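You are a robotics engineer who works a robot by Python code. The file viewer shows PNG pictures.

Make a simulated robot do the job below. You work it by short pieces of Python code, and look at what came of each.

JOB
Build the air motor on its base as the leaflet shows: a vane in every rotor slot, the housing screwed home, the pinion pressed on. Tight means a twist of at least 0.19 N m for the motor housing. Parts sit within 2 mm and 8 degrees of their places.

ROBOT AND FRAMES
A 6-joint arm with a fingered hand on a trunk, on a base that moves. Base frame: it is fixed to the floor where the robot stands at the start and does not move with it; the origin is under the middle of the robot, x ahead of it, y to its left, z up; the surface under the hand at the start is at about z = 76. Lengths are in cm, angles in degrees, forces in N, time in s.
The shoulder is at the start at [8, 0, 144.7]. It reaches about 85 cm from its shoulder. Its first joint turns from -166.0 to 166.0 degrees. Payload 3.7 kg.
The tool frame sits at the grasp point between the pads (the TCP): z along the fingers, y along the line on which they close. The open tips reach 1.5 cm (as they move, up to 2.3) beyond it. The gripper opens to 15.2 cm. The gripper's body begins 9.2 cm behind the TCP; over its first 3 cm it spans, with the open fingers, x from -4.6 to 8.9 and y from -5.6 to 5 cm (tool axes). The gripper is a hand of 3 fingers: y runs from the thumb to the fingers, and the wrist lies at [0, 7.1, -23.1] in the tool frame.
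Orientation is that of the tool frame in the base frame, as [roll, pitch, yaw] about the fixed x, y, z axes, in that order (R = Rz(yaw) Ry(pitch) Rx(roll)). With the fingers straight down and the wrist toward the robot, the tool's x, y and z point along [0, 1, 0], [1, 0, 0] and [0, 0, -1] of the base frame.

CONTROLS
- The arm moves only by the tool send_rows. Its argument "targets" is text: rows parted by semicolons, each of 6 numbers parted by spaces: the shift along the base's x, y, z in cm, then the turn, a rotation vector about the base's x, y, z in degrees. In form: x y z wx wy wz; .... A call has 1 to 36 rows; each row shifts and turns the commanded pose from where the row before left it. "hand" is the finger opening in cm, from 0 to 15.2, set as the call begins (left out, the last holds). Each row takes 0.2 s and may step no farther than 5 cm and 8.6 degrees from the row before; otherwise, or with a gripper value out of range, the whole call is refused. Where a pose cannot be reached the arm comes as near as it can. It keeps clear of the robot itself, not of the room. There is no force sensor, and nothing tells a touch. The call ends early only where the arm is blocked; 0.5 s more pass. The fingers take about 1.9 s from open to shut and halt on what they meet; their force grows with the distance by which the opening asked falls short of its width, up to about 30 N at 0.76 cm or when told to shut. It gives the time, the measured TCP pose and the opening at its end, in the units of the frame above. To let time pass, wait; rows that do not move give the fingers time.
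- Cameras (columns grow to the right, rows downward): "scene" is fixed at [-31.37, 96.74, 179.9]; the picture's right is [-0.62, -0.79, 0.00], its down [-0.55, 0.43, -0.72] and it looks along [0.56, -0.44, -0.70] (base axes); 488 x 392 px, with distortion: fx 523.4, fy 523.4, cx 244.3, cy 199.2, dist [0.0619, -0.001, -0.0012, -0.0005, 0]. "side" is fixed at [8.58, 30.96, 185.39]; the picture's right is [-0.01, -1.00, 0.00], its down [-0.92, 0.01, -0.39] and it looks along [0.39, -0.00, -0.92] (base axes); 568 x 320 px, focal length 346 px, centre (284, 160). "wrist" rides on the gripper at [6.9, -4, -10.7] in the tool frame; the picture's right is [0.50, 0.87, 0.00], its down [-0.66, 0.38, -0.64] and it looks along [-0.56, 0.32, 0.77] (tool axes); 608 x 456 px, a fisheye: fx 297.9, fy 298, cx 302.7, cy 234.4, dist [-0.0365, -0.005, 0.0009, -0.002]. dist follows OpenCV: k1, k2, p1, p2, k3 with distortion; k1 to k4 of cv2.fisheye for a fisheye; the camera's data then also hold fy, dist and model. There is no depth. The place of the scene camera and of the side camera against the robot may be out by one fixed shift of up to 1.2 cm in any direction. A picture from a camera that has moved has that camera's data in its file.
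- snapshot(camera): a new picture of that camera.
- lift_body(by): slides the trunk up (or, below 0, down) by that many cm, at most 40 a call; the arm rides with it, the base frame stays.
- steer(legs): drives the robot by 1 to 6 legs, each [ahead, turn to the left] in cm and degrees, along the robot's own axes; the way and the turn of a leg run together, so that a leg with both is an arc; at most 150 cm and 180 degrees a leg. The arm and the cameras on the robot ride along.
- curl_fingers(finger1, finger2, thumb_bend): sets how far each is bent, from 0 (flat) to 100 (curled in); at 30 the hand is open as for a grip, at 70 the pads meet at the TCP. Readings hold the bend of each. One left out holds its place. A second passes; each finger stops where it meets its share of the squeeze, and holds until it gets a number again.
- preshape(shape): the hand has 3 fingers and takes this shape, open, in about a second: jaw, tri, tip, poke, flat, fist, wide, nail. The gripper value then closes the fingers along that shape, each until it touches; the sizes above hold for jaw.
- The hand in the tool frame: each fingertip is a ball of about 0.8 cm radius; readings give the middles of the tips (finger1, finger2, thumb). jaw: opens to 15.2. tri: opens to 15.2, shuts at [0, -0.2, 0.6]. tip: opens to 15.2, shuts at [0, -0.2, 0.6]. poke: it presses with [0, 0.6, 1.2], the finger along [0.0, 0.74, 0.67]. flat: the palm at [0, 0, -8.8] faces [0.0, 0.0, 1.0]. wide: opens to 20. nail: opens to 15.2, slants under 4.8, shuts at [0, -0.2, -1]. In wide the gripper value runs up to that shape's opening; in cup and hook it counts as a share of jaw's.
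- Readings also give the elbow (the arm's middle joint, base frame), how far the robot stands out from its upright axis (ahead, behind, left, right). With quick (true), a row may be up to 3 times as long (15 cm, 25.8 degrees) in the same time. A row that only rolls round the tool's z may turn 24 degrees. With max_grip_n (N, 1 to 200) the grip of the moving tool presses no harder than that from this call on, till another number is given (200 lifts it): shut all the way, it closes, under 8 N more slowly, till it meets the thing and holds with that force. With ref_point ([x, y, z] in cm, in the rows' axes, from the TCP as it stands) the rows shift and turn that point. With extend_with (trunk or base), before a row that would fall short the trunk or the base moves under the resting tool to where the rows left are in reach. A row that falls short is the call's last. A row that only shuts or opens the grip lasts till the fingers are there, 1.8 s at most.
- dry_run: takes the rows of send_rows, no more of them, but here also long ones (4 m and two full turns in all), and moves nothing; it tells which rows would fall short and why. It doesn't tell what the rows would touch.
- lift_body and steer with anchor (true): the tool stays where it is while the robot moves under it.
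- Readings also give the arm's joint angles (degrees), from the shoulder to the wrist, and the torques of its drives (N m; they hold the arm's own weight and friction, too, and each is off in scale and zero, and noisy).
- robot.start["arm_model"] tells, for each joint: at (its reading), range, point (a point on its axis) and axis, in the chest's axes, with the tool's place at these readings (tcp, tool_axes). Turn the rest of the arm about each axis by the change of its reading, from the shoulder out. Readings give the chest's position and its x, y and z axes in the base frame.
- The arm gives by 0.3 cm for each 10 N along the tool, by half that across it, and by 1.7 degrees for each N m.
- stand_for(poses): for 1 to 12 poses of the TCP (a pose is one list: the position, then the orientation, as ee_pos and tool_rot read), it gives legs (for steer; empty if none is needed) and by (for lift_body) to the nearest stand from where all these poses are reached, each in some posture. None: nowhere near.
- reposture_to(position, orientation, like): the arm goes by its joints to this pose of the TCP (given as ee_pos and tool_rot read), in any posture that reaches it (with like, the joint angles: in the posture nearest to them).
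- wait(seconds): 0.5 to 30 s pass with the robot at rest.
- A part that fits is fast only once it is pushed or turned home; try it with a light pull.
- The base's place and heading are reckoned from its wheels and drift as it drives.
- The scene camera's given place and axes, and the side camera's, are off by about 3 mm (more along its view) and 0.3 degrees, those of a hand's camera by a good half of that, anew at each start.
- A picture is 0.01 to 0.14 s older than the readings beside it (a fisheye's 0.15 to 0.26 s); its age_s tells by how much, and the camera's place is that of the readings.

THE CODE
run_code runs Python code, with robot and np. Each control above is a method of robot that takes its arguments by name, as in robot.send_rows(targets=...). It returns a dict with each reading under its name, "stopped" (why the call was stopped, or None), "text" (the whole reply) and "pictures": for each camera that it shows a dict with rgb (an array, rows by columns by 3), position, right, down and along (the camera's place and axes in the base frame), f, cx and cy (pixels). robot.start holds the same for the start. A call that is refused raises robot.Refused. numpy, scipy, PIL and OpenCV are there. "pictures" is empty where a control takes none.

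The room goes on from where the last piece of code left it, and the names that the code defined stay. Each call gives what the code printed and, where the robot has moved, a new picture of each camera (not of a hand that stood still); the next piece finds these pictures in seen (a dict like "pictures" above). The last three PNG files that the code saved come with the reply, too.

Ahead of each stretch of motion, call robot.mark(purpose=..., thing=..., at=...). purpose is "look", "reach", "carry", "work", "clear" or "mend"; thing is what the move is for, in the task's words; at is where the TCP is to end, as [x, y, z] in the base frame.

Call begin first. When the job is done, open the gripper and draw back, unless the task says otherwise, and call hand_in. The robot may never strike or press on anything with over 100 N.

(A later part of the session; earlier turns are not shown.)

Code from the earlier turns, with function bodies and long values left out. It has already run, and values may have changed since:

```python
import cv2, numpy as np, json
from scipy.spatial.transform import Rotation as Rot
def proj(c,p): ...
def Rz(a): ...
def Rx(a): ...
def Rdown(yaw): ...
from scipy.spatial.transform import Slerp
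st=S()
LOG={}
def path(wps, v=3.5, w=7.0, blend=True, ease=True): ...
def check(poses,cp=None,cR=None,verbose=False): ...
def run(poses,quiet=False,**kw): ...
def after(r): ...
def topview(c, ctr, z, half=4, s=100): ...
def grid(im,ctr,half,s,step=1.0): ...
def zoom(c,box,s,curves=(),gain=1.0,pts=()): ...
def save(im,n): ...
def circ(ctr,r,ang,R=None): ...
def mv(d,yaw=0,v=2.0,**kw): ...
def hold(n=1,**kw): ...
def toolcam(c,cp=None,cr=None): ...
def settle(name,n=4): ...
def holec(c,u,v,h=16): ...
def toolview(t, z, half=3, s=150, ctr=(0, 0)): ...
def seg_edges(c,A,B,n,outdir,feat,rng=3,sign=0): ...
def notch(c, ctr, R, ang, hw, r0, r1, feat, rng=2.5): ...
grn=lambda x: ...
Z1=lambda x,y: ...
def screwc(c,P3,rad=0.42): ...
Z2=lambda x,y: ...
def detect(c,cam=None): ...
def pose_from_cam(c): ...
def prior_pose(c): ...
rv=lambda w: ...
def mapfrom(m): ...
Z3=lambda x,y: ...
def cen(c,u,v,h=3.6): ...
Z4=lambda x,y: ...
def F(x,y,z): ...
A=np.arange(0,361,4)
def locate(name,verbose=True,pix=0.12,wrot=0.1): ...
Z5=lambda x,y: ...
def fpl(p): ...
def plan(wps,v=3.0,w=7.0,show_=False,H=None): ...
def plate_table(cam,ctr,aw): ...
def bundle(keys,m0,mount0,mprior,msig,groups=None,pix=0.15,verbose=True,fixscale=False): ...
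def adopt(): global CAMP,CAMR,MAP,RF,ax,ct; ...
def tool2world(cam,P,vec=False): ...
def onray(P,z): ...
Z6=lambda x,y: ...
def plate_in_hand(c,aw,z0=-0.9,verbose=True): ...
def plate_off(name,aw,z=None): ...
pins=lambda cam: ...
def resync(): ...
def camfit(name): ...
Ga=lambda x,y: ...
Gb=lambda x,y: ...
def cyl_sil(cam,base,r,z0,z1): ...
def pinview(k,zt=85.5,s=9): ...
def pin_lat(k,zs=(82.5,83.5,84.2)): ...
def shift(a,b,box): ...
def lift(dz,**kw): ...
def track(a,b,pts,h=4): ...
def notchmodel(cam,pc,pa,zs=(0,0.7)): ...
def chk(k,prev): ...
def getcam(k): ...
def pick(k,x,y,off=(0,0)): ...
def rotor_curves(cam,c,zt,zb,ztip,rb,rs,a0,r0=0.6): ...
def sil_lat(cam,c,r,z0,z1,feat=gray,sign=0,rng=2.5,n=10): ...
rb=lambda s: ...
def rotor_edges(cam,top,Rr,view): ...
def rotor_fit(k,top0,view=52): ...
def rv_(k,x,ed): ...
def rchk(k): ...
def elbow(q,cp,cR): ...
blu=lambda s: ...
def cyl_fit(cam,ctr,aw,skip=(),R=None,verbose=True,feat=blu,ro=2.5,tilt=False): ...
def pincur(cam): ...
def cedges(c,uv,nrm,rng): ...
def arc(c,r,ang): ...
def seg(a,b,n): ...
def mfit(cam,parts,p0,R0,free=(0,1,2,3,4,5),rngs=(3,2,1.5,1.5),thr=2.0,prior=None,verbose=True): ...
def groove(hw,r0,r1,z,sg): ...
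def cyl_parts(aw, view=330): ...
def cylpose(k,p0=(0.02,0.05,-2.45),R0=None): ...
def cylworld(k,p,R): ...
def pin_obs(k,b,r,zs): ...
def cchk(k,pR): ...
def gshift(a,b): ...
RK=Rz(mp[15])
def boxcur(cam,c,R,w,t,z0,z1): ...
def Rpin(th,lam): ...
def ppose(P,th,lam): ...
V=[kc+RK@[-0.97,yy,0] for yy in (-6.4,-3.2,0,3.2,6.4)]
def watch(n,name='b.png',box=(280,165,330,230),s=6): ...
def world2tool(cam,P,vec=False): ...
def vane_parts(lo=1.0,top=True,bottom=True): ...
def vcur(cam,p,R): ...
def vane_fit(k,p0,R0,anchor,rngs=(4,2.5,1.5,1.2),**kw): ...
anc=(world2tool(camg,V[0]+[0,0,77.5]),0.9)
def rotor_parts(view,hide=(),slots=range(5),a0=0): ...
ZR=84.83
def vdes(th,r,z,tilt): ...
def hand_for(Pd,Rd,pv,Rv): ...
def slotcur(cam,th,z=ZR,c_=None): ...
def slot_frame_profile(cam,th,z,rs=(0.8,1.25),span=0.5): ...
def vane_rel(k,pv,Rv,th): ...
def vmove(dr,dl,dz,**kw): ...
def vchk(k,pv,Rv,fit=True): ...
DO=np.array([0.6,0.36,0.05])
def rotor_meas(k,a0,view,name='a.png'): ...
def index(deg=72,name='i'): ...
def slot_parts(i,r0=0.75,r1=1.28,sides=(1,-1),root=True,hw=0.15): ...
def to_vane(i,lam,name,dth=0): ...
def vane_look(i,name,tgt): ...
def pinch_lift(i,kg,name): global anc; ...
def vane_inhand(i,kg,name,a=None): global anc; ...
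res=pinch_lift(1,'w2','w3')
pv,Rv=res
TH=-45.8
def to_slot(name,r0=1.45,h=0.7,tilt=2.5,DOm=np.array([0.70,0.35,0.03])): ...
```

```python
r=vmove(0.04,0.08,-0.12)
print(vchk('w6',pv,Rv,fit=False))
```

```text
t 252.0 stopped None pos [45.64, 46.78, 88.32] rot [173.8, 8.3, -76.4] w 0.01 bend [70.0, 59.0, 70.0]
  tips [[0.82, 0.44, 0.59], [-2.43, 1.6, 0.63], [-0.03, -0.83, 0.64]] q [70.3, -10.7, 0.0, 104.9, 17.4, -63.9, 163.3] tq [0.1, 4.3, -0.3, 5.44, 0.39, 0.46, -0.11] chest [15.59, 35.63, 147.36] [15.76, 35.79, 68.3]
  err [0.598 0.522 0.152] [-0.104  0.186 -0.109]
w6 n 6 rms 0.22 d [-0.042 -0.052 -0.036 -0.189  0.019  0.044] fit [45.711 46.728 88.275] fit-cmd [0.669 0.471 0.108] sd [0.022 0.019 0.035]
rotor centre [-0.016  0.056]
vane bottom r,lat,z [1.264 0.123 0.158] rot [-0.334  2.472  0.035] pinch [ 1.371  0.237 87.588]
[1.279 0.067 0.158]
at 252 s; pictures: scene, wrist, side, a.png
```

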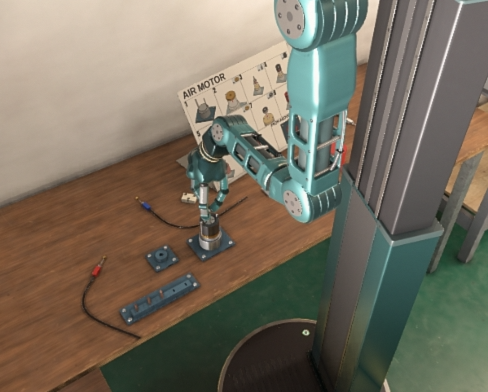

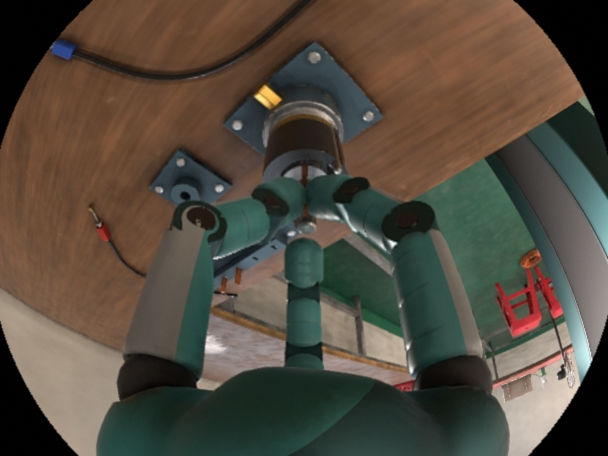

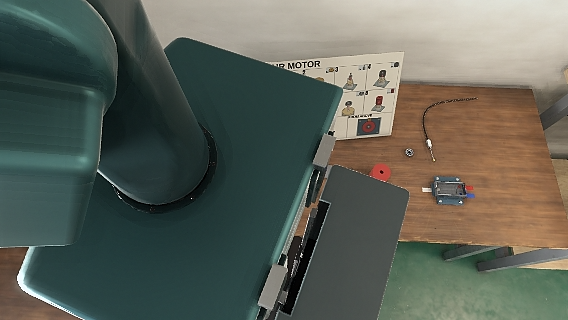

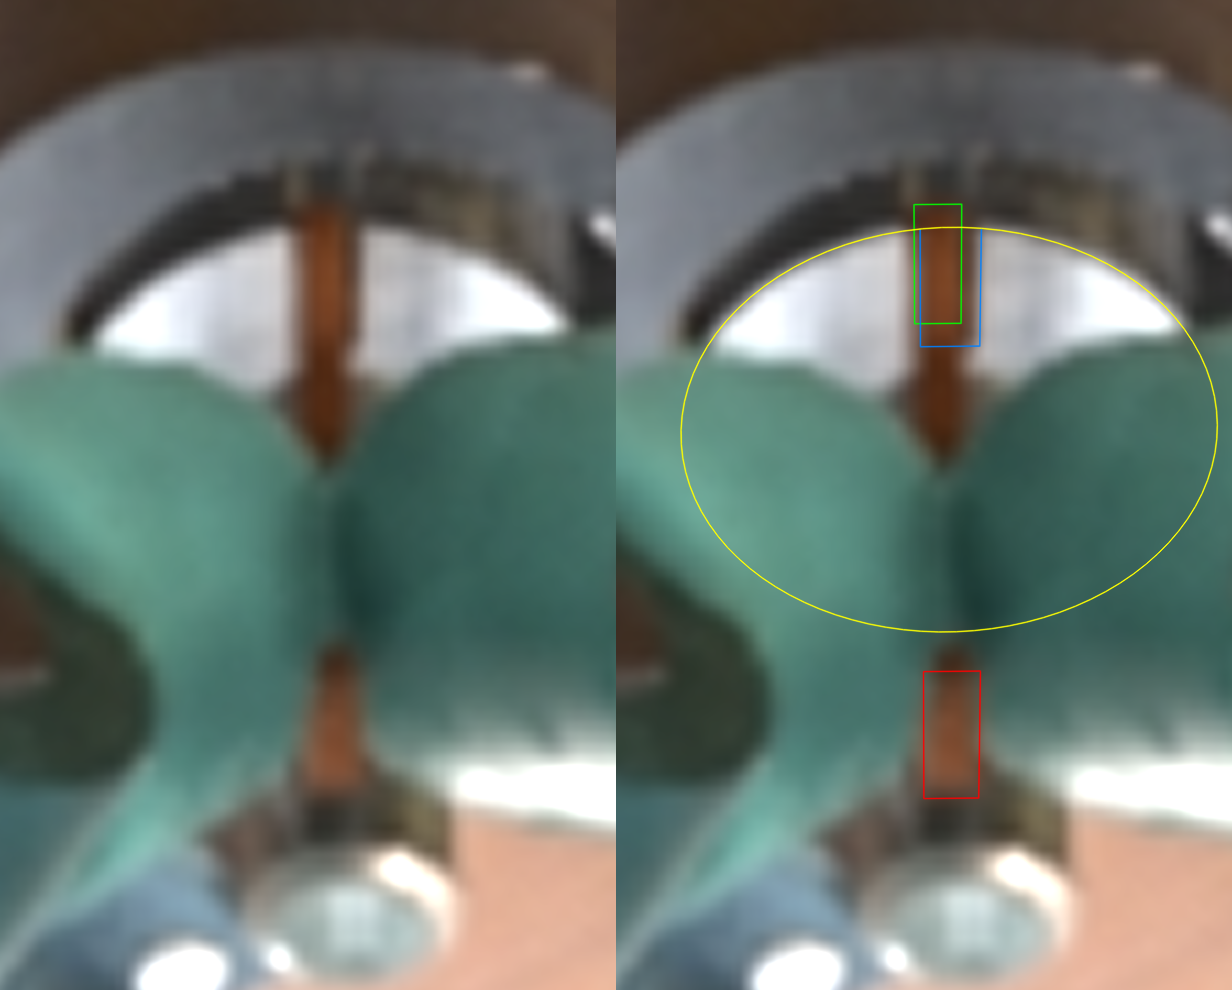

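```python
r=vmove(-0.02,-0.02,-0.42)
print(vchk('w7',pv,Rv,fit=False),'top shift',shift('w6','w7',(299,200,313,217)),'foot',shift('w6','w7',(298,172,310,186)))
```

```text
t 253.1 stopped None pos [45.66, 46.51, 87.79] rot [173.8, 8.3, -76.4] w 0.01 bend [70.0, 59.0, 70.0]
  tips [[0.82, 0.44, 0.59], [-2.43, 1.6, 0.63], [-0.03, -0.83, 0.64]] q [70.5, -10.6, 0.0, 104.0, 17.6, -63.1, 162.9] tq [-0.63, 3.8, -0.28, 5.43, 0.28, 0.53, 0.01] chest [15.59, 35.63, 147.36] [15.76, 35.79, 68.3]
  err [0.647 0.252 0.042] [-0.104  0.186 -0.109]
w7 n 6 rms 0.28 d [-0.035  0.023 -0.057 -0.134 -0.033  0.038] fit [45.724 46.671 87.84 ] fit-cmd [0.71  0.413 0.092] sd [0.024 0.018 0.034]
rotor centre [0.017 0.032]
vane bottom r,lat,z [ 1.313  0.096 -0.277] rot [-0.262  2.479  0.011] pinch [ 1.421  0.206 87.152]
[ 1.296  0.064 -0.277] top shift [-0.04 -0.33] foot [0.27 1.4 ]
at 254 s; pictures: scene, wrist, side, a.png
```

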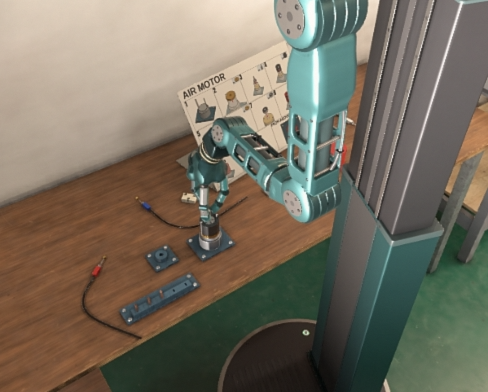

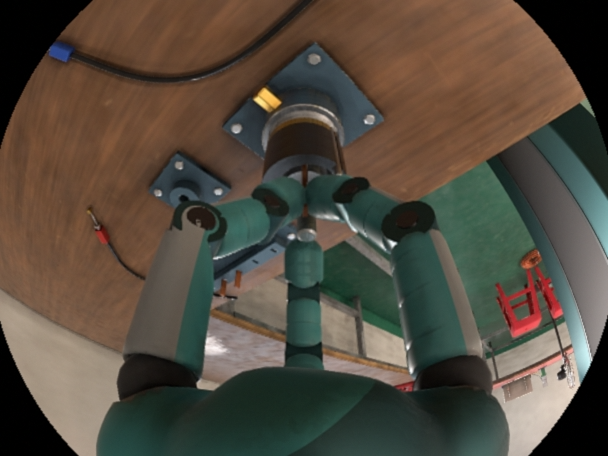

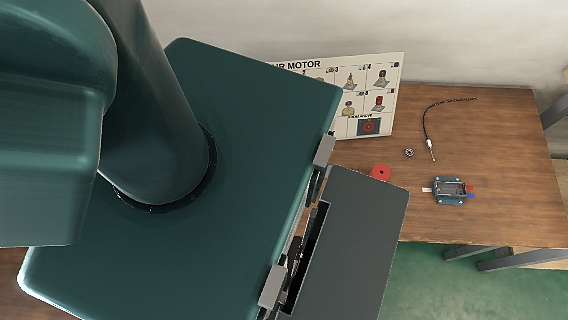

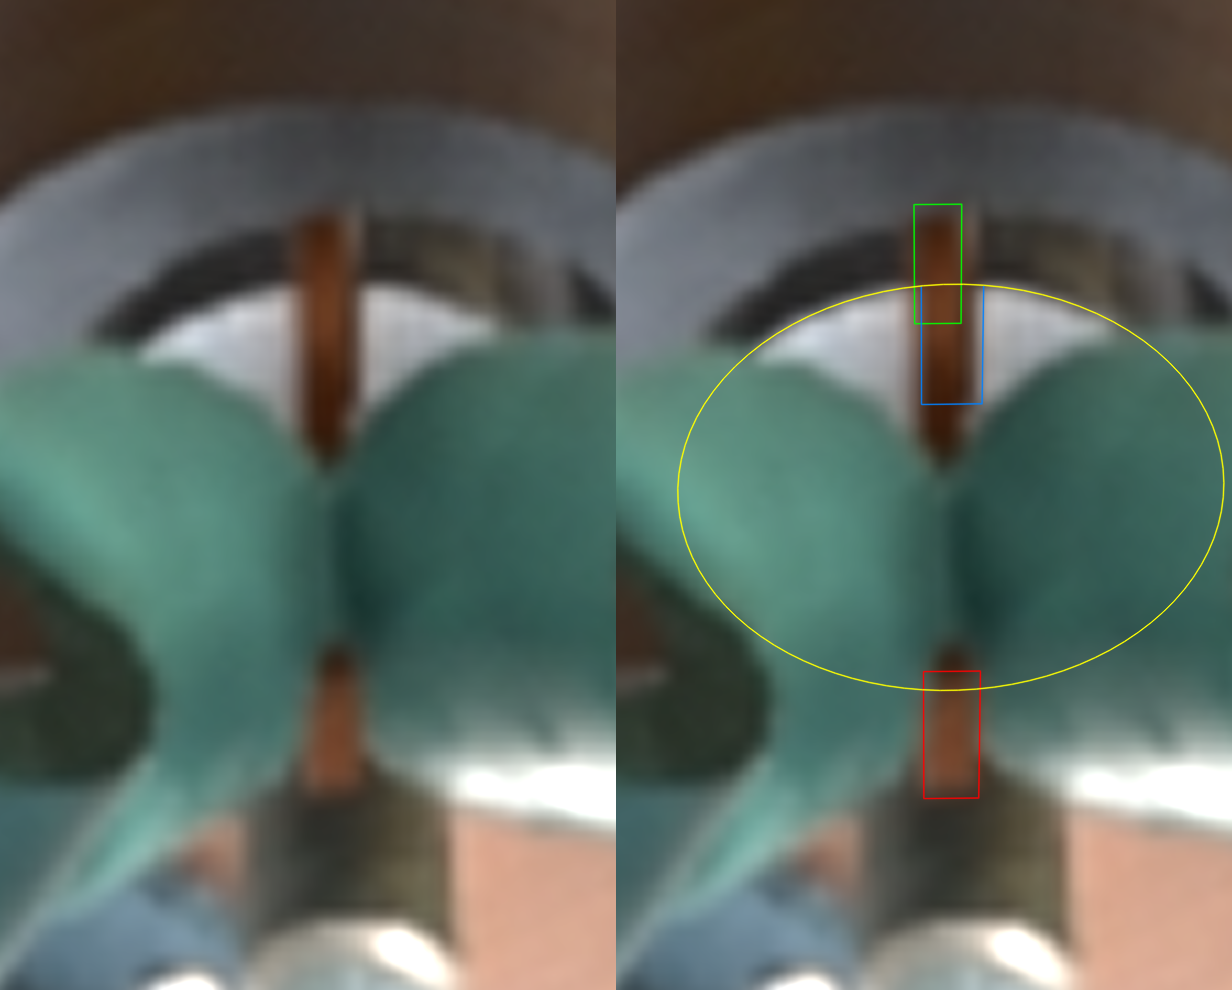

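```python
r=vmove(-0.14,-0.03,-0.92)
o=vchk('w8',pv,Rv,fit=False); sh=shift('w6','w8',(299,200,313,217)); print(o,'top shift',sh)
if sh is not None and abs(sh[1])<1.2:
    robot.mark(purpose='clear',thing='vane 2',at=list(np.round(st.p+DO,1)))
    r=robot.curl_fingers(finger1=68.3,thumb_bend=66); after(r)
    c=settle('w9'); cam=locate('w9')
    save(zoom(cam,(265,150,345,270),9,(),2.2),'b.png')
```

```text
t 254.5 stopped None pos [45.58, 46.86, 86.97] rot [173.8, 8.3, -76.4] w 0.01 bend [70.0, 59.0, 70.0]
  tips [[0.82, 0.44, 0.59], [-2.43, 1.6, 0.63], [-0.03, -0.83, 0.64]] q [70.1, -10.8, 0.0, 102.2, 17.7, -61.0, 162.5] tq [-0.35, 3.91, -0.3, 5.44, 0.24, 0.54, -0.03] chest [15.59, 35.63, 147.36] [15.76, 35.79, 68.3]
  err [0.686 0.522 0.142] [-0.104  0.186 -0.109]
w8 n 6 rms 0.27 d [-0.092 -0.066 -0.067 -0.088 -0.005  0.057] fit [45.553 46.811 86.915] fit-cmd [0.658 0.474 0.087] sd [0.02  0.017 0.033]
rotor centre [ 0.035 -0.068]
vane bottom r,lat,z [ 1.092  0.072 -1.203] rot [-0.255  2.505  0.007] pinch [ 1.201  0.182 86.227]
[ 1.057  0.14  -1.203] top shift [0.48 0.18]
t 255.9 stopped None pos [45.57, 46.86, 86.97] rot [173.8, 8.3, -76.4] w 1.11 bend [68.0, 59.0, 65.0]
  tips [[1.04, 0.61, 0.61], [-2.43, 1.6, 0.63], [0.01, -1.68, 0.55]] q [70.1, -10.8, 0.0, 102.2, 17.7, -61.0, 162.5] tq [0.27, 4.54, -0.4, 5.37, 0.37, 0.44, -0.08] chest [15.58, 35.64, 147.36] [15.76, 35.79, 68.3]
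w9 n 4 rms 0.32 d [-0.086 -0.065 -0.061 -0.1    0.056  0.138] fit [45.558 46.812 86.921] fit-cmd [0.664 0.475 0.093] sd [0.022 0.022 0.035]
at 256 s; pictures: scene, wrist, side, a.png, b.png
```

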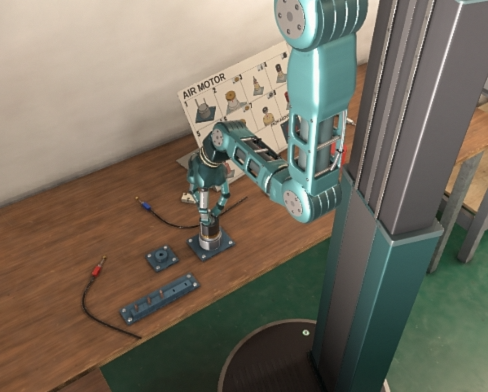

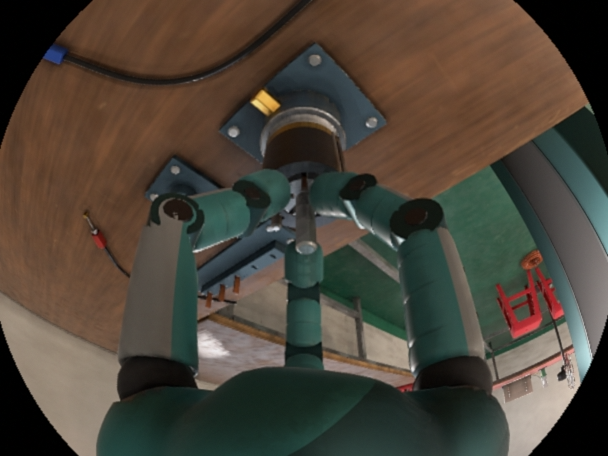

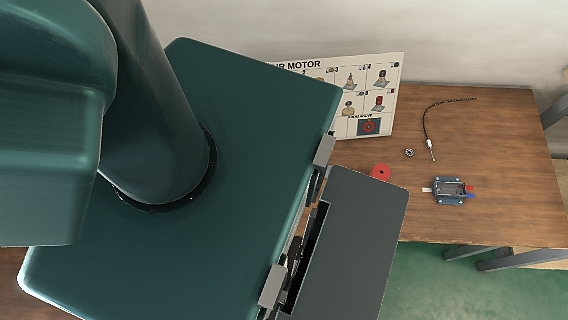

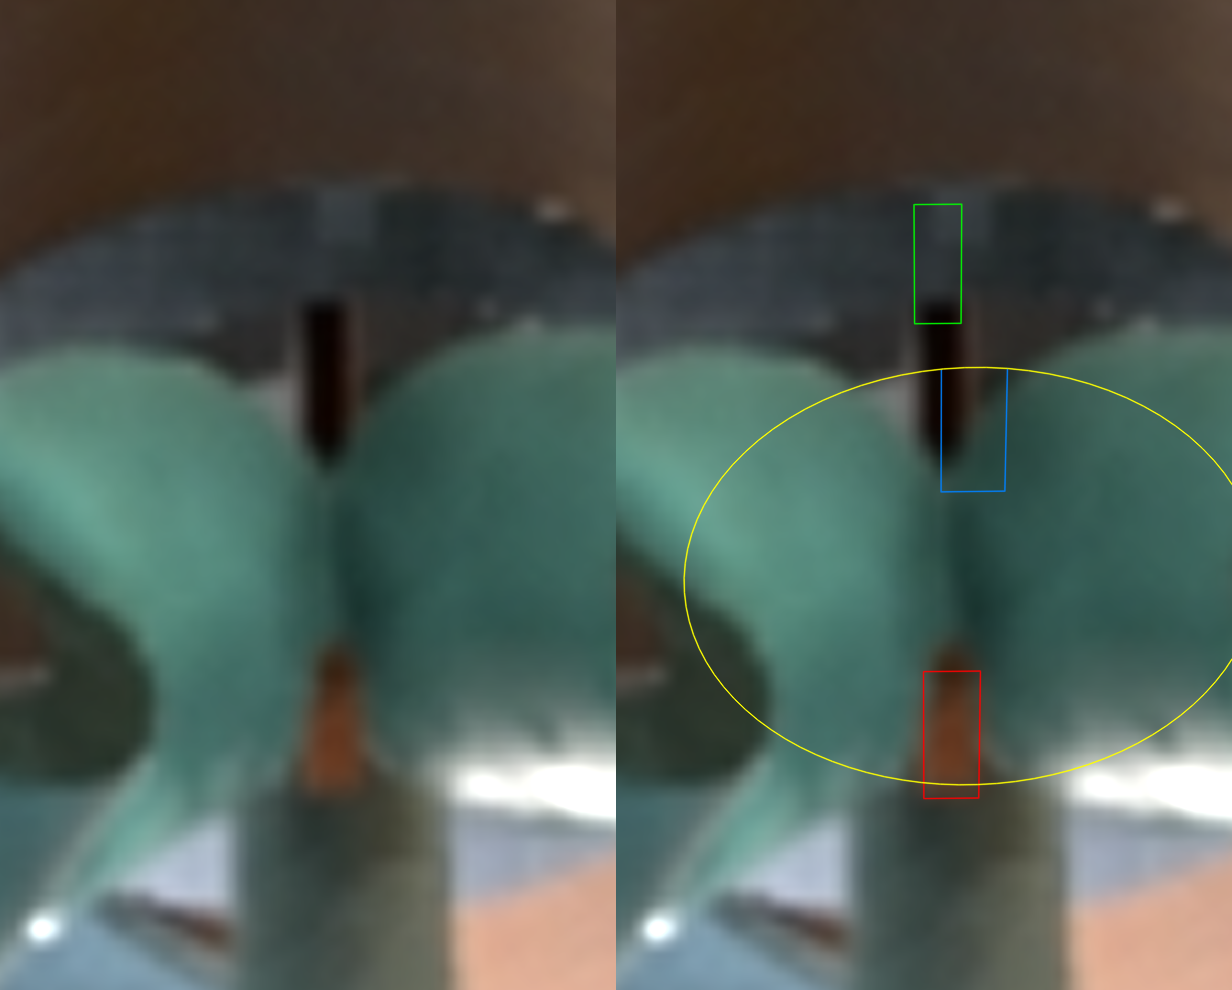

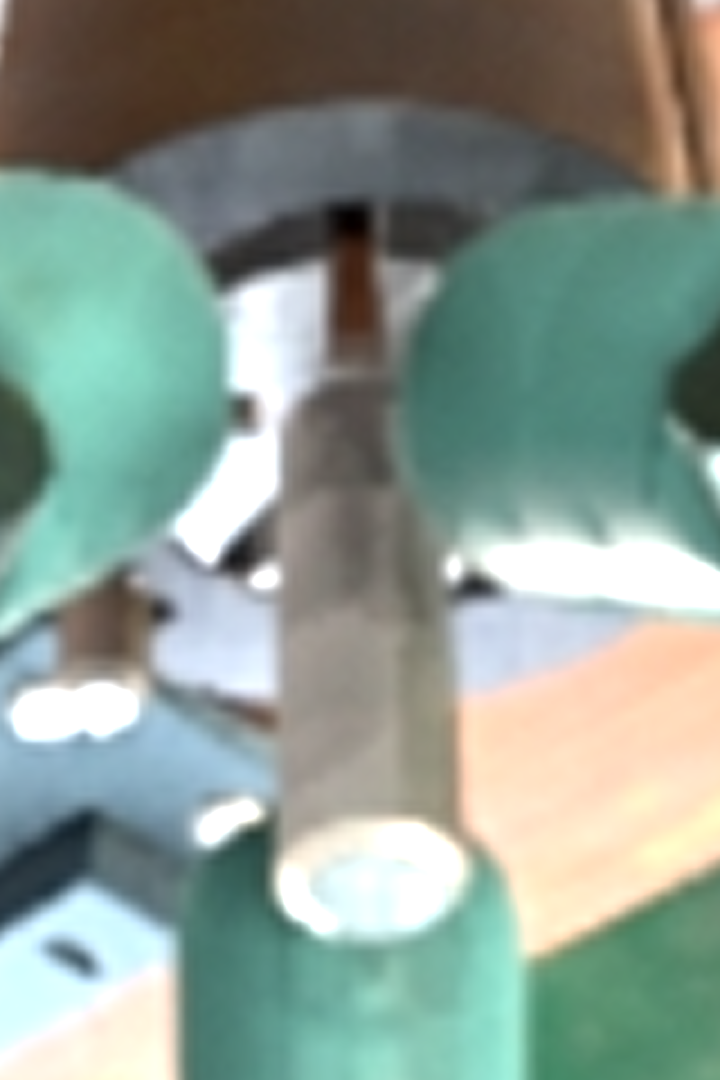

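```python
rc=np.array([44.83,47.34,0.])
def DOy(y): return np.array([np.interp(y,[-76,-51,21],v) for v in ([0.66,0.67,0.615],[0.45,0.35,0.29],[0.05,0.0,-0.06])])
def to_shaft(y0,name):
    robot.mark(purpose='reach',thing='rotor shaft',at=[44.8,47.3,87.2])
    r=run(path([(rc+[0,0,87.2]-DOy(y0),Rdown(y0))],v=1.0,w=4))
    c=settle(name); cam=locate(name); e=tool2world(cam,[0,0,0.6])-rc; print('centre',e)
    save(zoom(cam,(262,135,345,255),7,(),2.0),'b.png'); return e
def index(y0,y1,name,e,num=69.9):
    robot.mark(purpose='work',thing='rotor',at=[44.8,47.3,87.2])
    r=robot.curl_fingers(finger1=num,finger2=num,thumb_bend=num); after(r)
    n=int(np.ceil(abs(y1-y0)/11))+1; s=np.cumsum([0.5]+[1]*(n-2)+[0.5]); s/=s[-1]
    ps=[]
    for j,k in enumerate(s):
        y=y0+(y1-y0)*k; ps.append((rc+[0,0,87.2]-DOy(y)-np.r_[e[:2],0]*0.7*(1-k),Rdown(y)))
    print('margin',check(ps)); r=run(ps)
    r=robot.curl_fingers(finger1=66,finger2=59,thumb_bend=66); after(r)
    c=settle(name); cam=locate(name); print('centre',tool2world(cam,[0,0,0.6])-rc)
    save(np.hstack([zoom(cam,(255,135,355,255),8,(),1.6),grid(topview(cam,rc,ZR,2.4,200),rc,2.4,200,0.5)]),'a.png'); return cam
e=to_shaft(-76,'i3')
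if np.linalg.norm(e[:2])<0.16: cam=index(-76,21,'i4',e)
```

```text
t 257.7 stopped None pos [44.88, 47.2, 87.27] rot [-180.0, -0.1, -76.2] w 0.92 bend [68.0, 59.0, 66.0]
  tips [[1.04, 0.61, 0.61], [-2.43, 1.6, 0.63], [-0.05, -1.53, 0.54]] q [61.0, -17.0, 0.0, 107.1, 5.4, -50.4, 171.4] tq [-0.03, 1.81, -0.35, 5.48, 0.01, 0.68, -0.09] chest [15.58, 35.63, 147.36] [15.76, 35.79, 68.3]
  err [0.71 0.31 0.12] [-0.097 -0.024 -0.2  ]
i3 n 5 rms 0.24 d [-0.029  0.007 -0.16  -0.07   0.     0.05 ] fit [44.927 47.278 87.175] fit-cmd [0.757 0.388 0.025] sd [0.017 0.016 0.028]
centre [ 0.096 -0.063 86.575]
t 259.4 stopped None pos [44.87, 47.24, 87.28] rot [179.9, -0.1, -76.2] w 0.36 bend [69.0, 67.0, 69.0]
  tips [[0.88, 0.52, 0.74], [-1.08, 0.61, 0.82], [0.04, -1.1, 0.71]] q [61.0, -17.0, 0.0, 107.1, 5.5, -50.4, 171.4] tq [-0.05, 1.6, -0.39, 5.5, -0.18, 0.6, -0.21] chest [15.57, 35.64, 147.36] [15.76, 35.79, 68.3]
margin 7.26345777945312
t 261.9 stopped None pos [44.87, 47.49, 87.41] rot [180.0, -0.2, 20.9] w 0.42 bend [68.0, 68.0, 70.0]
  tips [[0.98, 0.63, 0.61], [-1.05, 0.62, 0.51], [-0.04, -1.13, 0.71]] q [72.9, -1.6, 0.0, 93.1, 37.5, -107.1, 70.7] tq [-0.16, 7.14, -0.37, 4.62, 0.79, -0.06, -0.11] chest [15.58, 35.64, 147.36] [15.76, 35.79, 68.3]
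  err [0.655 0.44  0.15 ] [ 0.072 -0.187 -0.1  ]
t 262.8 stopped None pos [44.87, 47.48, 87.4] rot [180.0, -0.2, 20.7] w 1.4 bend [65.0, 59.0, 66.0]
  tips [[1.56, 0.82, 0.6], [-2.5, 1.48, 0.6], [0.03, -1.7, 0.72]] q [72.9, -1.6, 0.0, 93.0, 37.5, -107.0, 70.9] tq [0.06, 6.9, -0.38, 4.88, 0.72, -0.2, -0.09] chest [15.59, 35.63, 147.36] [15.76, 35.79, 68.3]
i4 n 6 rms 0.12 d [-0.115 -0.093 -0.143  0.082  0.037 -0.092] fit [44.885 47.391 87.236] fit-cmd [ 0.67   0.341 -0.024] sd [0.017 0.019 0.018]
centre [ 0.056  0.053 86.636]
at 263 s; pictures: scene, wrist, side, b.png, a.png
```

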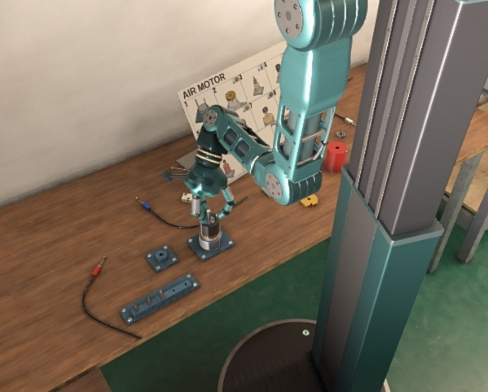

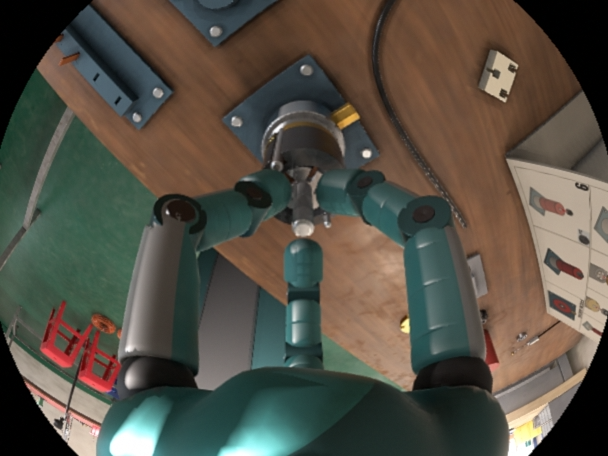

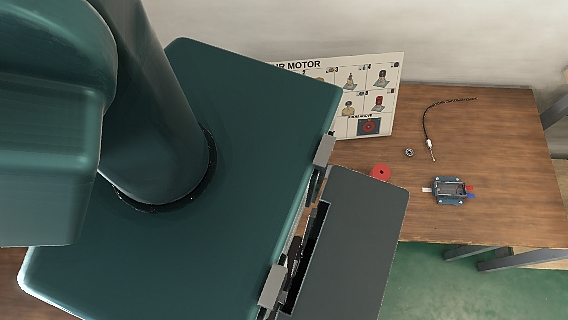

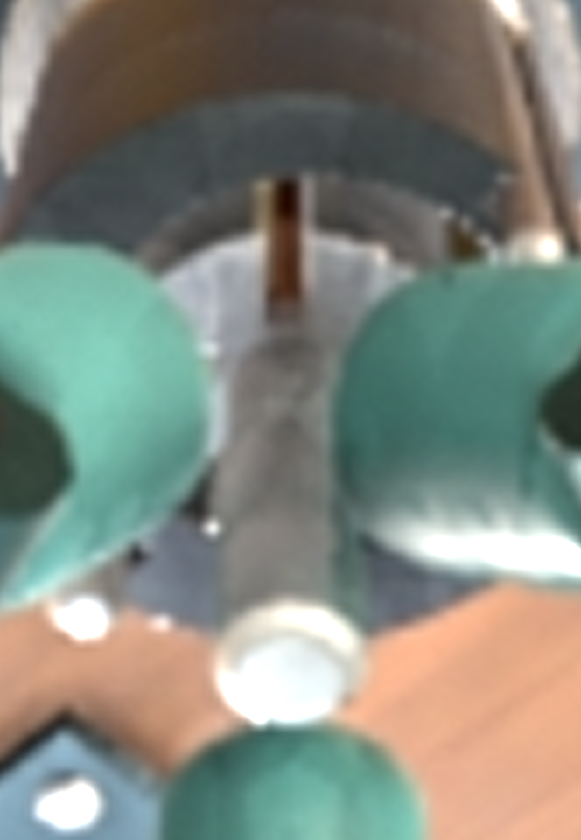

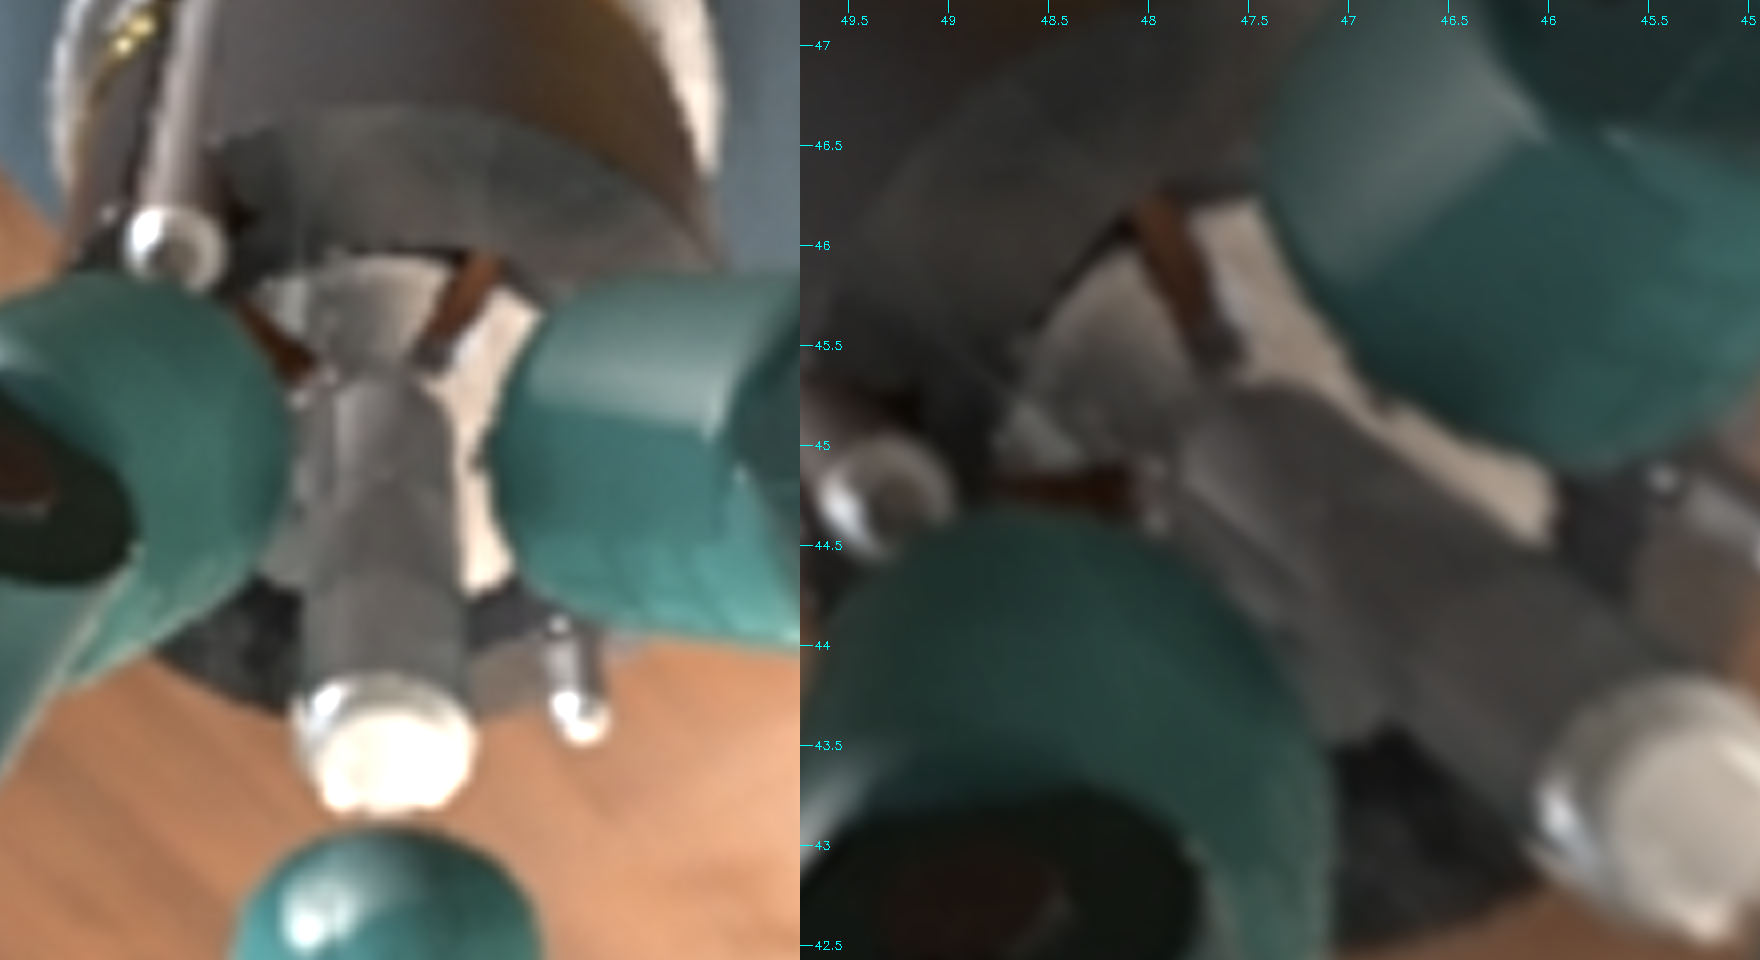

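```python
def rot_angle(k,a0):
    cam=LOG[k]['cam']
    parts=[arc([0,0,0],1.39,np.r_[np.arange(12,52,4),np.arange(-22,-9,3)])]+slot_parts(0,hw=0.135,r0=0.85,root=False)+slot_parts(1,r1=1.1,hw=0.14)
    pr,Rr,e,Wm=mfit(cam,parts,rc+[0,0,ZR],Rz(a0),free=(0,1,5),rngs=(2.5,1.5,1.2)); an=np.degrees(np.arctan2(Rr[1,0],Rr[0,0])); print(pr-rc,an)
    u=proj(cam,rc+[0,0,ZR]); box=(int(u[0])-36,int(u[1])-32,int(u[0])+36,int(u[1])+30)
    save(zoom(cam,box,11,[proj(cam,circ(pr,1.39,A))]+[slotcur(cam,an+72*i,c_=pr)[0] for i in range(5)],1.8,pts=[e]),'a.png'); return an
an=rot_angle('i4',24.5); TH=an-72
DOR=np.array([0.80,0.39,0.05])
e,tgt=to_vane(2,8,'x1')
```

```text
mfit n 42 / 42 med 0.323 p [44.815 47.409 84.83 ] rot [ 0.     0.    -2.551] sd [0.01  0.011 0.664]
[-0.015  0.069 84.83 ] 21.94878681428238
rows 9 min margin 5.8 at 0 max joint step 15.8 last q [ 22.14   -8.032   0.     89.218  15.975 -47.425 164.506]
margin 2.7287583463819374
t 266.6 stopped None pos [36.58, 66.82, 80.25] rot [176.0, 7.0, -33.2] w 1.27 bend [66.0, 59.0, 66.0]
  tips [[1.36, 0.91, 0.55], [-2.5, 1.48, 0.6], [-0.06, -1.59, 0.77]] q [23.1, -5.6, 0.0, 81.8, 18.4, -43.0, 160.9] tq [-0.42, 5.37, -0.35, 5.32, 0.15, 0.45, -0.04] chest [15.58, 35.63, 147.36] [15.76, 35.79, 68.3]
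  err [0.733 0.361 0.153] [0.059 0.054 0.241]
x1 n 6 rms 0.21 d [ 0.007 -0.095 -0.096 -0.024 -0.2   -0.014] fit [36.742 66.751 80.151] fit-cmd [0.895 0.292 0.053] sd [0.009 0.009 0.009]
pinch-target [ 0.102 -0.091  0.005]
at 267 s; pictures: scene, wrist, side, a.png, b.png
```

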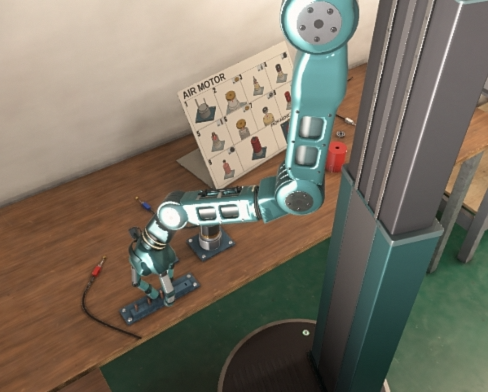

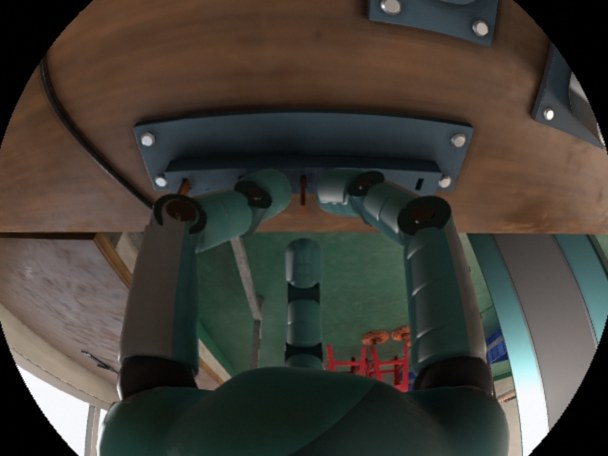

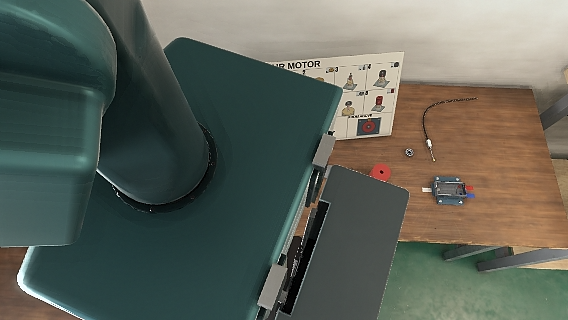

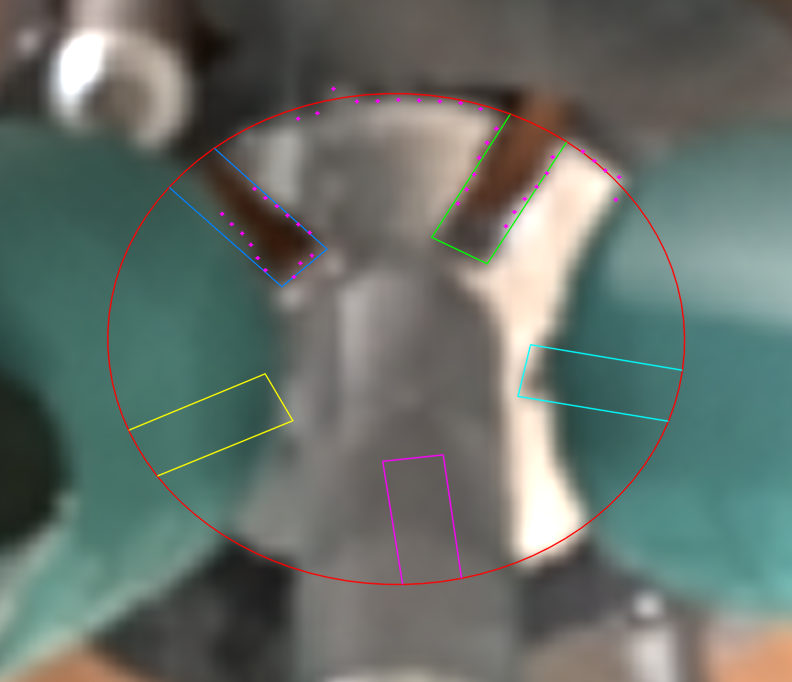

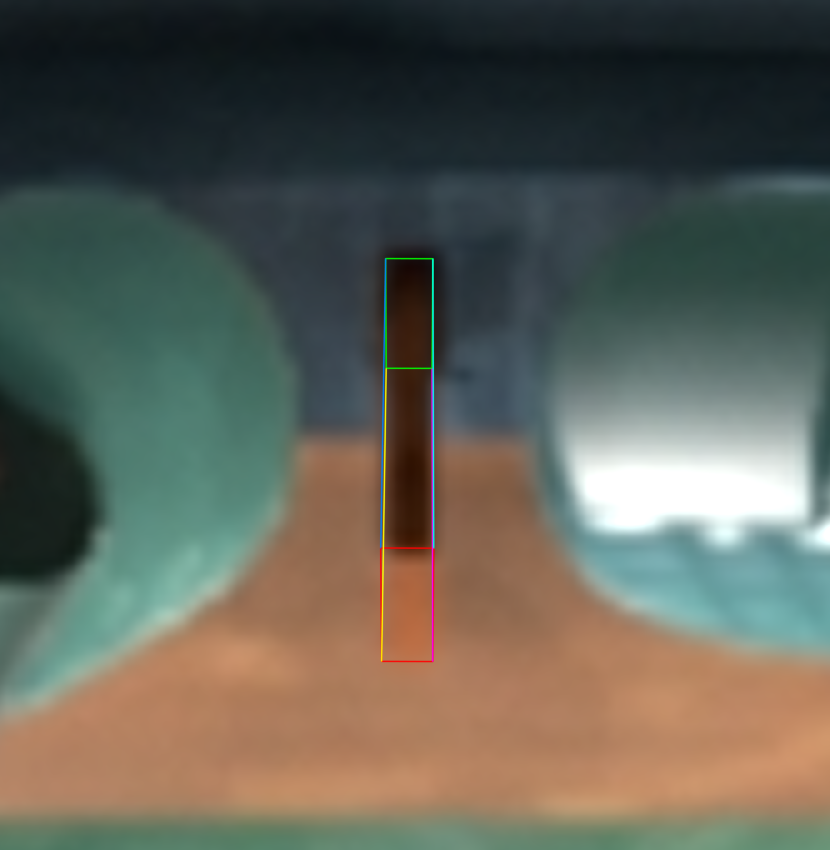

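```python
r=mv(RK@[-0.09,0.09,0.0])
e=vane_look(2,'x2',tgt)
res=None
if abs(e[1])<0.07 and abs(e[0])<0.13: res=pinch_lift(2,'x2','x3')
```

```text
t 267.6 stopped None pos [36.57, 66.86, 80.16] rot [176.0, 6.9, -33.2] w 1.27 bend [66.0, 59.0, 66.0]
  tips [[1.36, 0.91, 0.55], [-2.5, 1.48, 0.6], [-0.06, -1.59, 0.77]] q [22.7, -5.5, 0.0, 81.8, 18.1, -42.9, 161.4] tq [-0.27, 6.7, -0.36, 4.94, 0.17, 0.48, -0.02] chest [15.58, 35.64, 147.36] [15.76, 35.79, 68.3]
  err [0.808 0.306 0.063] [ 0.004 -0.03   0.241]
x2 n 6 rms 0.2 d [-0.05  -0.067 -0.081 -0.007 -0.056 -0.045] fit [36.695 66.906 80.134] fit-cmd [0.933 0.352 0.037] sd [0.007 0.009 0.007]
pinch-target [ 0.045  0.061 -0.013]
t 269.3 stopped None pos [36.57, 66.83, 80.16] rot [176.0, 7.0, -33.3] w 0.0 bend [70.0, 59.0, 69.0]
  tips [[0.63, 0.33, 0.62], [-2.5, 1.48, 0.6], [-0.03, -0.9, 0.62]] q [22.7, -5.5, 0.0, 81.8, 18.1, -42.9, 161.4] tq [-0.07, 6.42, -0.35, 5.21, 0.41, 0.56, -0.03] chest [15.58, 35.63, 147.36] [15.76, 35.79, 68.3]
tips [[0.63, 0.33, 0.62], [-2.5, 1.48, 0.6], [-0.03, -0.9, 0.62]]
t 271.1 stopped None pos [36.44, 66.75, 82.1] rot [176.1, 7.0, -33.3] w 0.0 bend [70.0, 59.0, 70.0]
  tips [[0.63, 0.33, 0.62], [-2.5, 1.48, 0.6], [-0.03, -0.9, 0.62]] q [22.8, -7.1, 0.0, 87.9, 16.8, -47.3, 163.3] tq [0.54, 5.33, -0.33, 5.23, 0.28, 0.4, -0.06] chest [15.58, 35.63, 147.36] [15.76, 35.79, 68.3]
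  err [0.678 0.196 0.003] [ 0.142 -0.001  0.129]
x3 n 5 rms 0.18 d [-0.038 -0.065 -0.027 -0.059 -0.16  -0.01 ] fit [36.551 66.705 82.155] fit-cmd [0.789 0.15  0.058] sd [0.014 0.014 0.012]
mfit n 40 / 40 med 0.071 p [ 0.651 -0.317  3.17 ] rot [-1.103  0.47   0.692] sd [0.02  0.019 0.047 0.461 0.408 2.07 ]
pinch in vane frame [0.076 0.036 2.564]
world tilt [-0.171  0.097 -0.556] bottom [-0.137 -0.113 78.915]
at 272 s; pictures: scene, wrist, side, b.png, a.png
```

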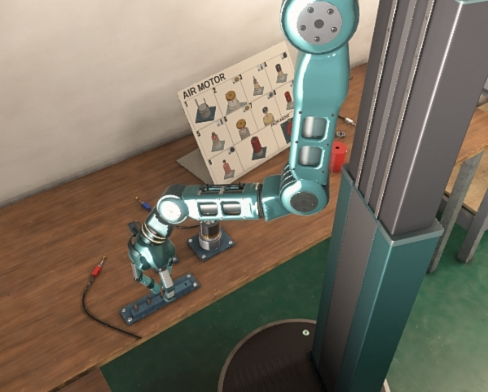

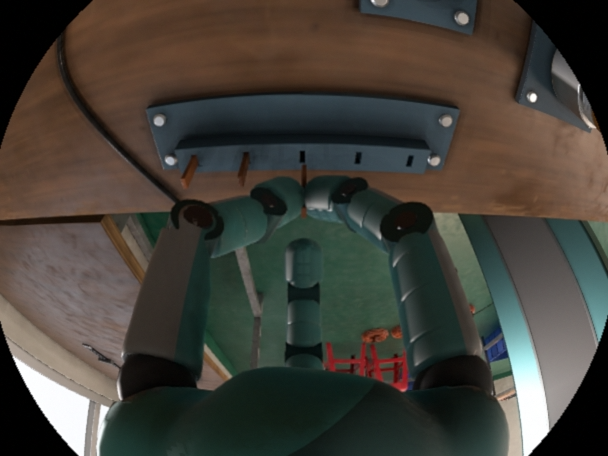

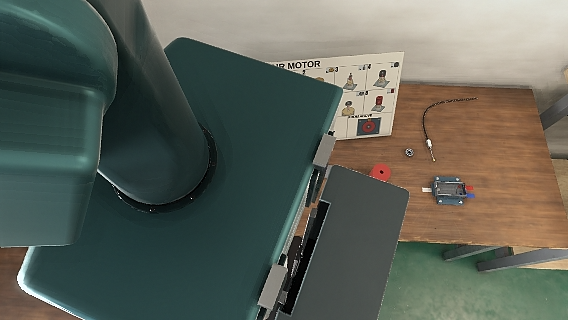

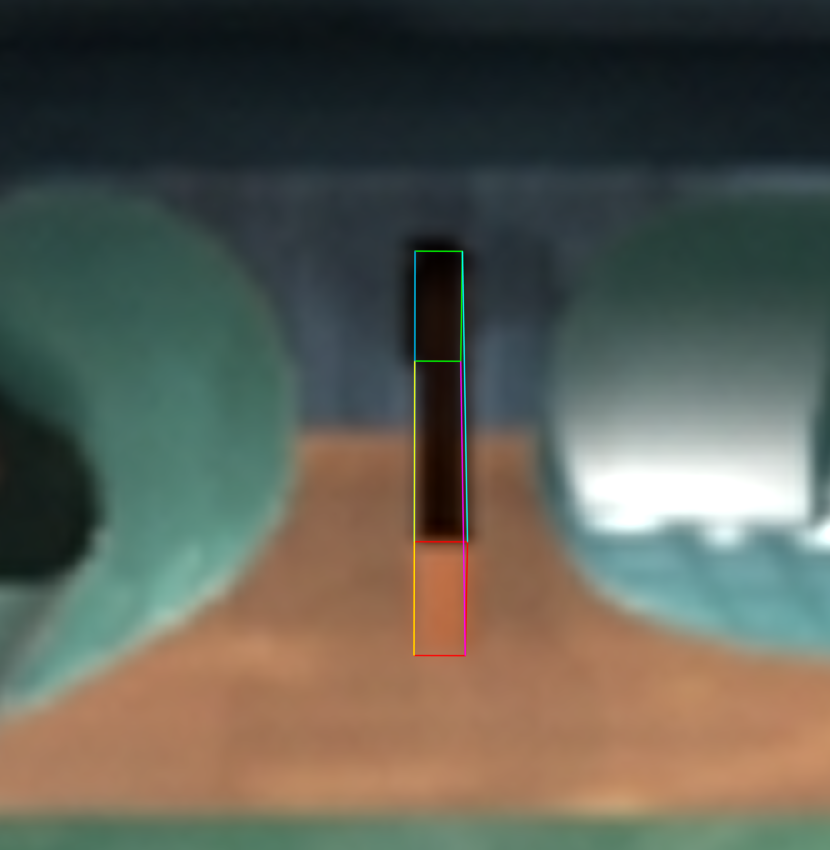

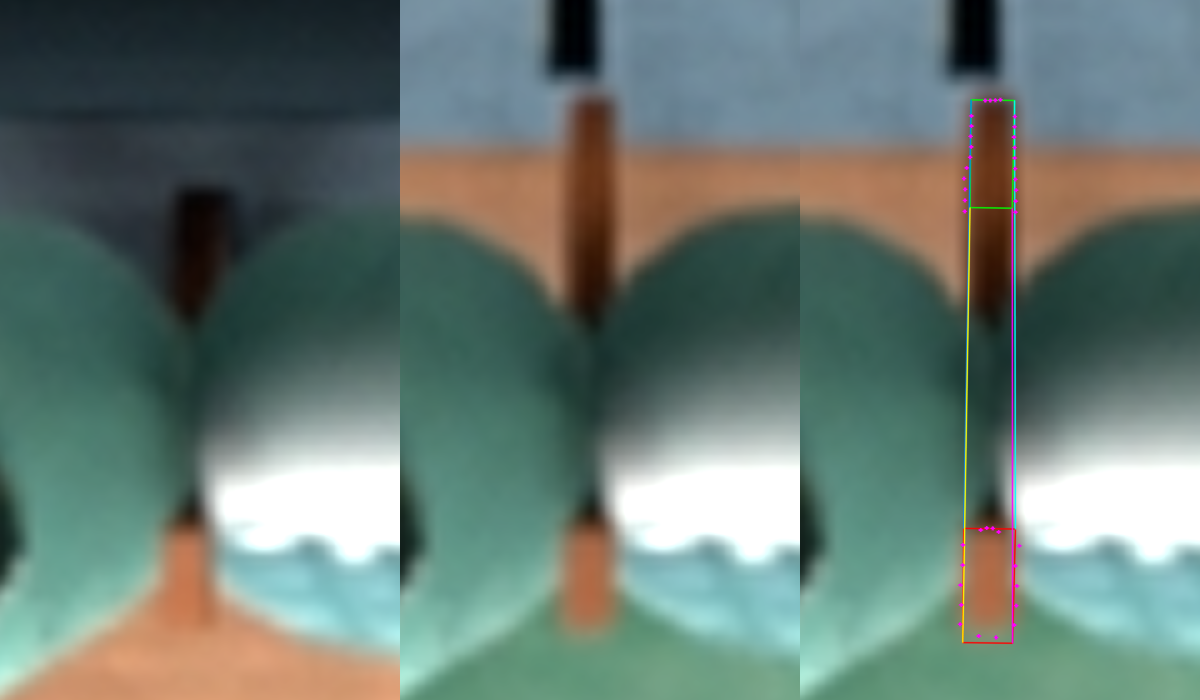

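```python
pv,Rv=res; TH=-49.3
def slot_lat(k,rs=(1.2,1.33)):
    cam=LOG[k]['cam']; t_,pf=slot_frame_profile(cam,TH,ZR,rs); b=pf[:,2]
    lo=b[np.abs(t_)<0.25].min(); out=[]
    for sg in (-1,1):
        hi=np.median(b[(sg*t_>0.33)]); idx=np.where((b<(lo+hi)/2)&(np.abs(t_)<0.34))[0]; i=idx[0] if sg<0 else idx[-1]; j=i+sg
        out.append(t_[i]+(t_[j]-t_[i])*((lo+hi)/2-b[i])/(b[j]-b[i]))
    print('slot edges',np.round(out,3),'mid',round(np.mean(out),3)); return out
o=to_slot('x4',r0=1.3,h=0.8,DOm=np.array([0.66,0.47,0.03])); print(o); slot_lat('x4')
```

```text
rows 11 min margin 1.6 at 2 max joint step 6.2 last q [ 72.521 -12.857   0.    110.713  17.629 -66.184 164.963]
margin 1.640437427772838
t 274.9 stopped None pos [45.59, 46.52, 88.99] rot [175.2, 9.0, -79.2] w 0.0 bend [70.0, 59.0, 70.0]
  tips [[0.63, 0.33, 0.62], [-2.5, 1.48, 0.6], [-0.03, -0.9, 0.62]] q [71.7, -11.9, 0.0, 107.2, 17.4, -63.4, 165.2] tq [0.5, 3.66, -0.36, 5.43, 0.49, 0.57, -0.11] chest [15.56, 35.64, 147.36] [15.76, 35.79, 68.3]
  err [0.64  0.507 0.141] [-0.076 -0.19  -0.289]
x4 n 7 rms 0.3 d [-0.052 -0.124 -0.012 -0.065  0.093  0.006] fit [45.65  46.357 88.953] fit-cmd [0.699 0.344 0.104] sd [0.021 0.02  0.029]
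rotor centre [-0.002 -0.049]
vane bottom r,lat,z [ 1.426 -0.054  0.874] rot [-0.007  2.414 -0.242] pinch [ 1.602 -0.013 88.264]
mfit n 39 / 40 med 0.241 p [ 0.657 -0.333  3.2  ] rot [0.361 0.148 0.496] sd [0.022 0.025 0.047 0.605 0.488 1.969]
vane bottom r,lat,z [ 1.433 -0.043  0.842] rot [ 0.154  2.109 -0.77 ] pinch [ 1.602 -0.013 88.264]
[ 1.428 -0.004  0.874]
slot edges [-0.141  0.148] mid 0.003
at 275 s; pictures: scene, wrist, side, a.png
```

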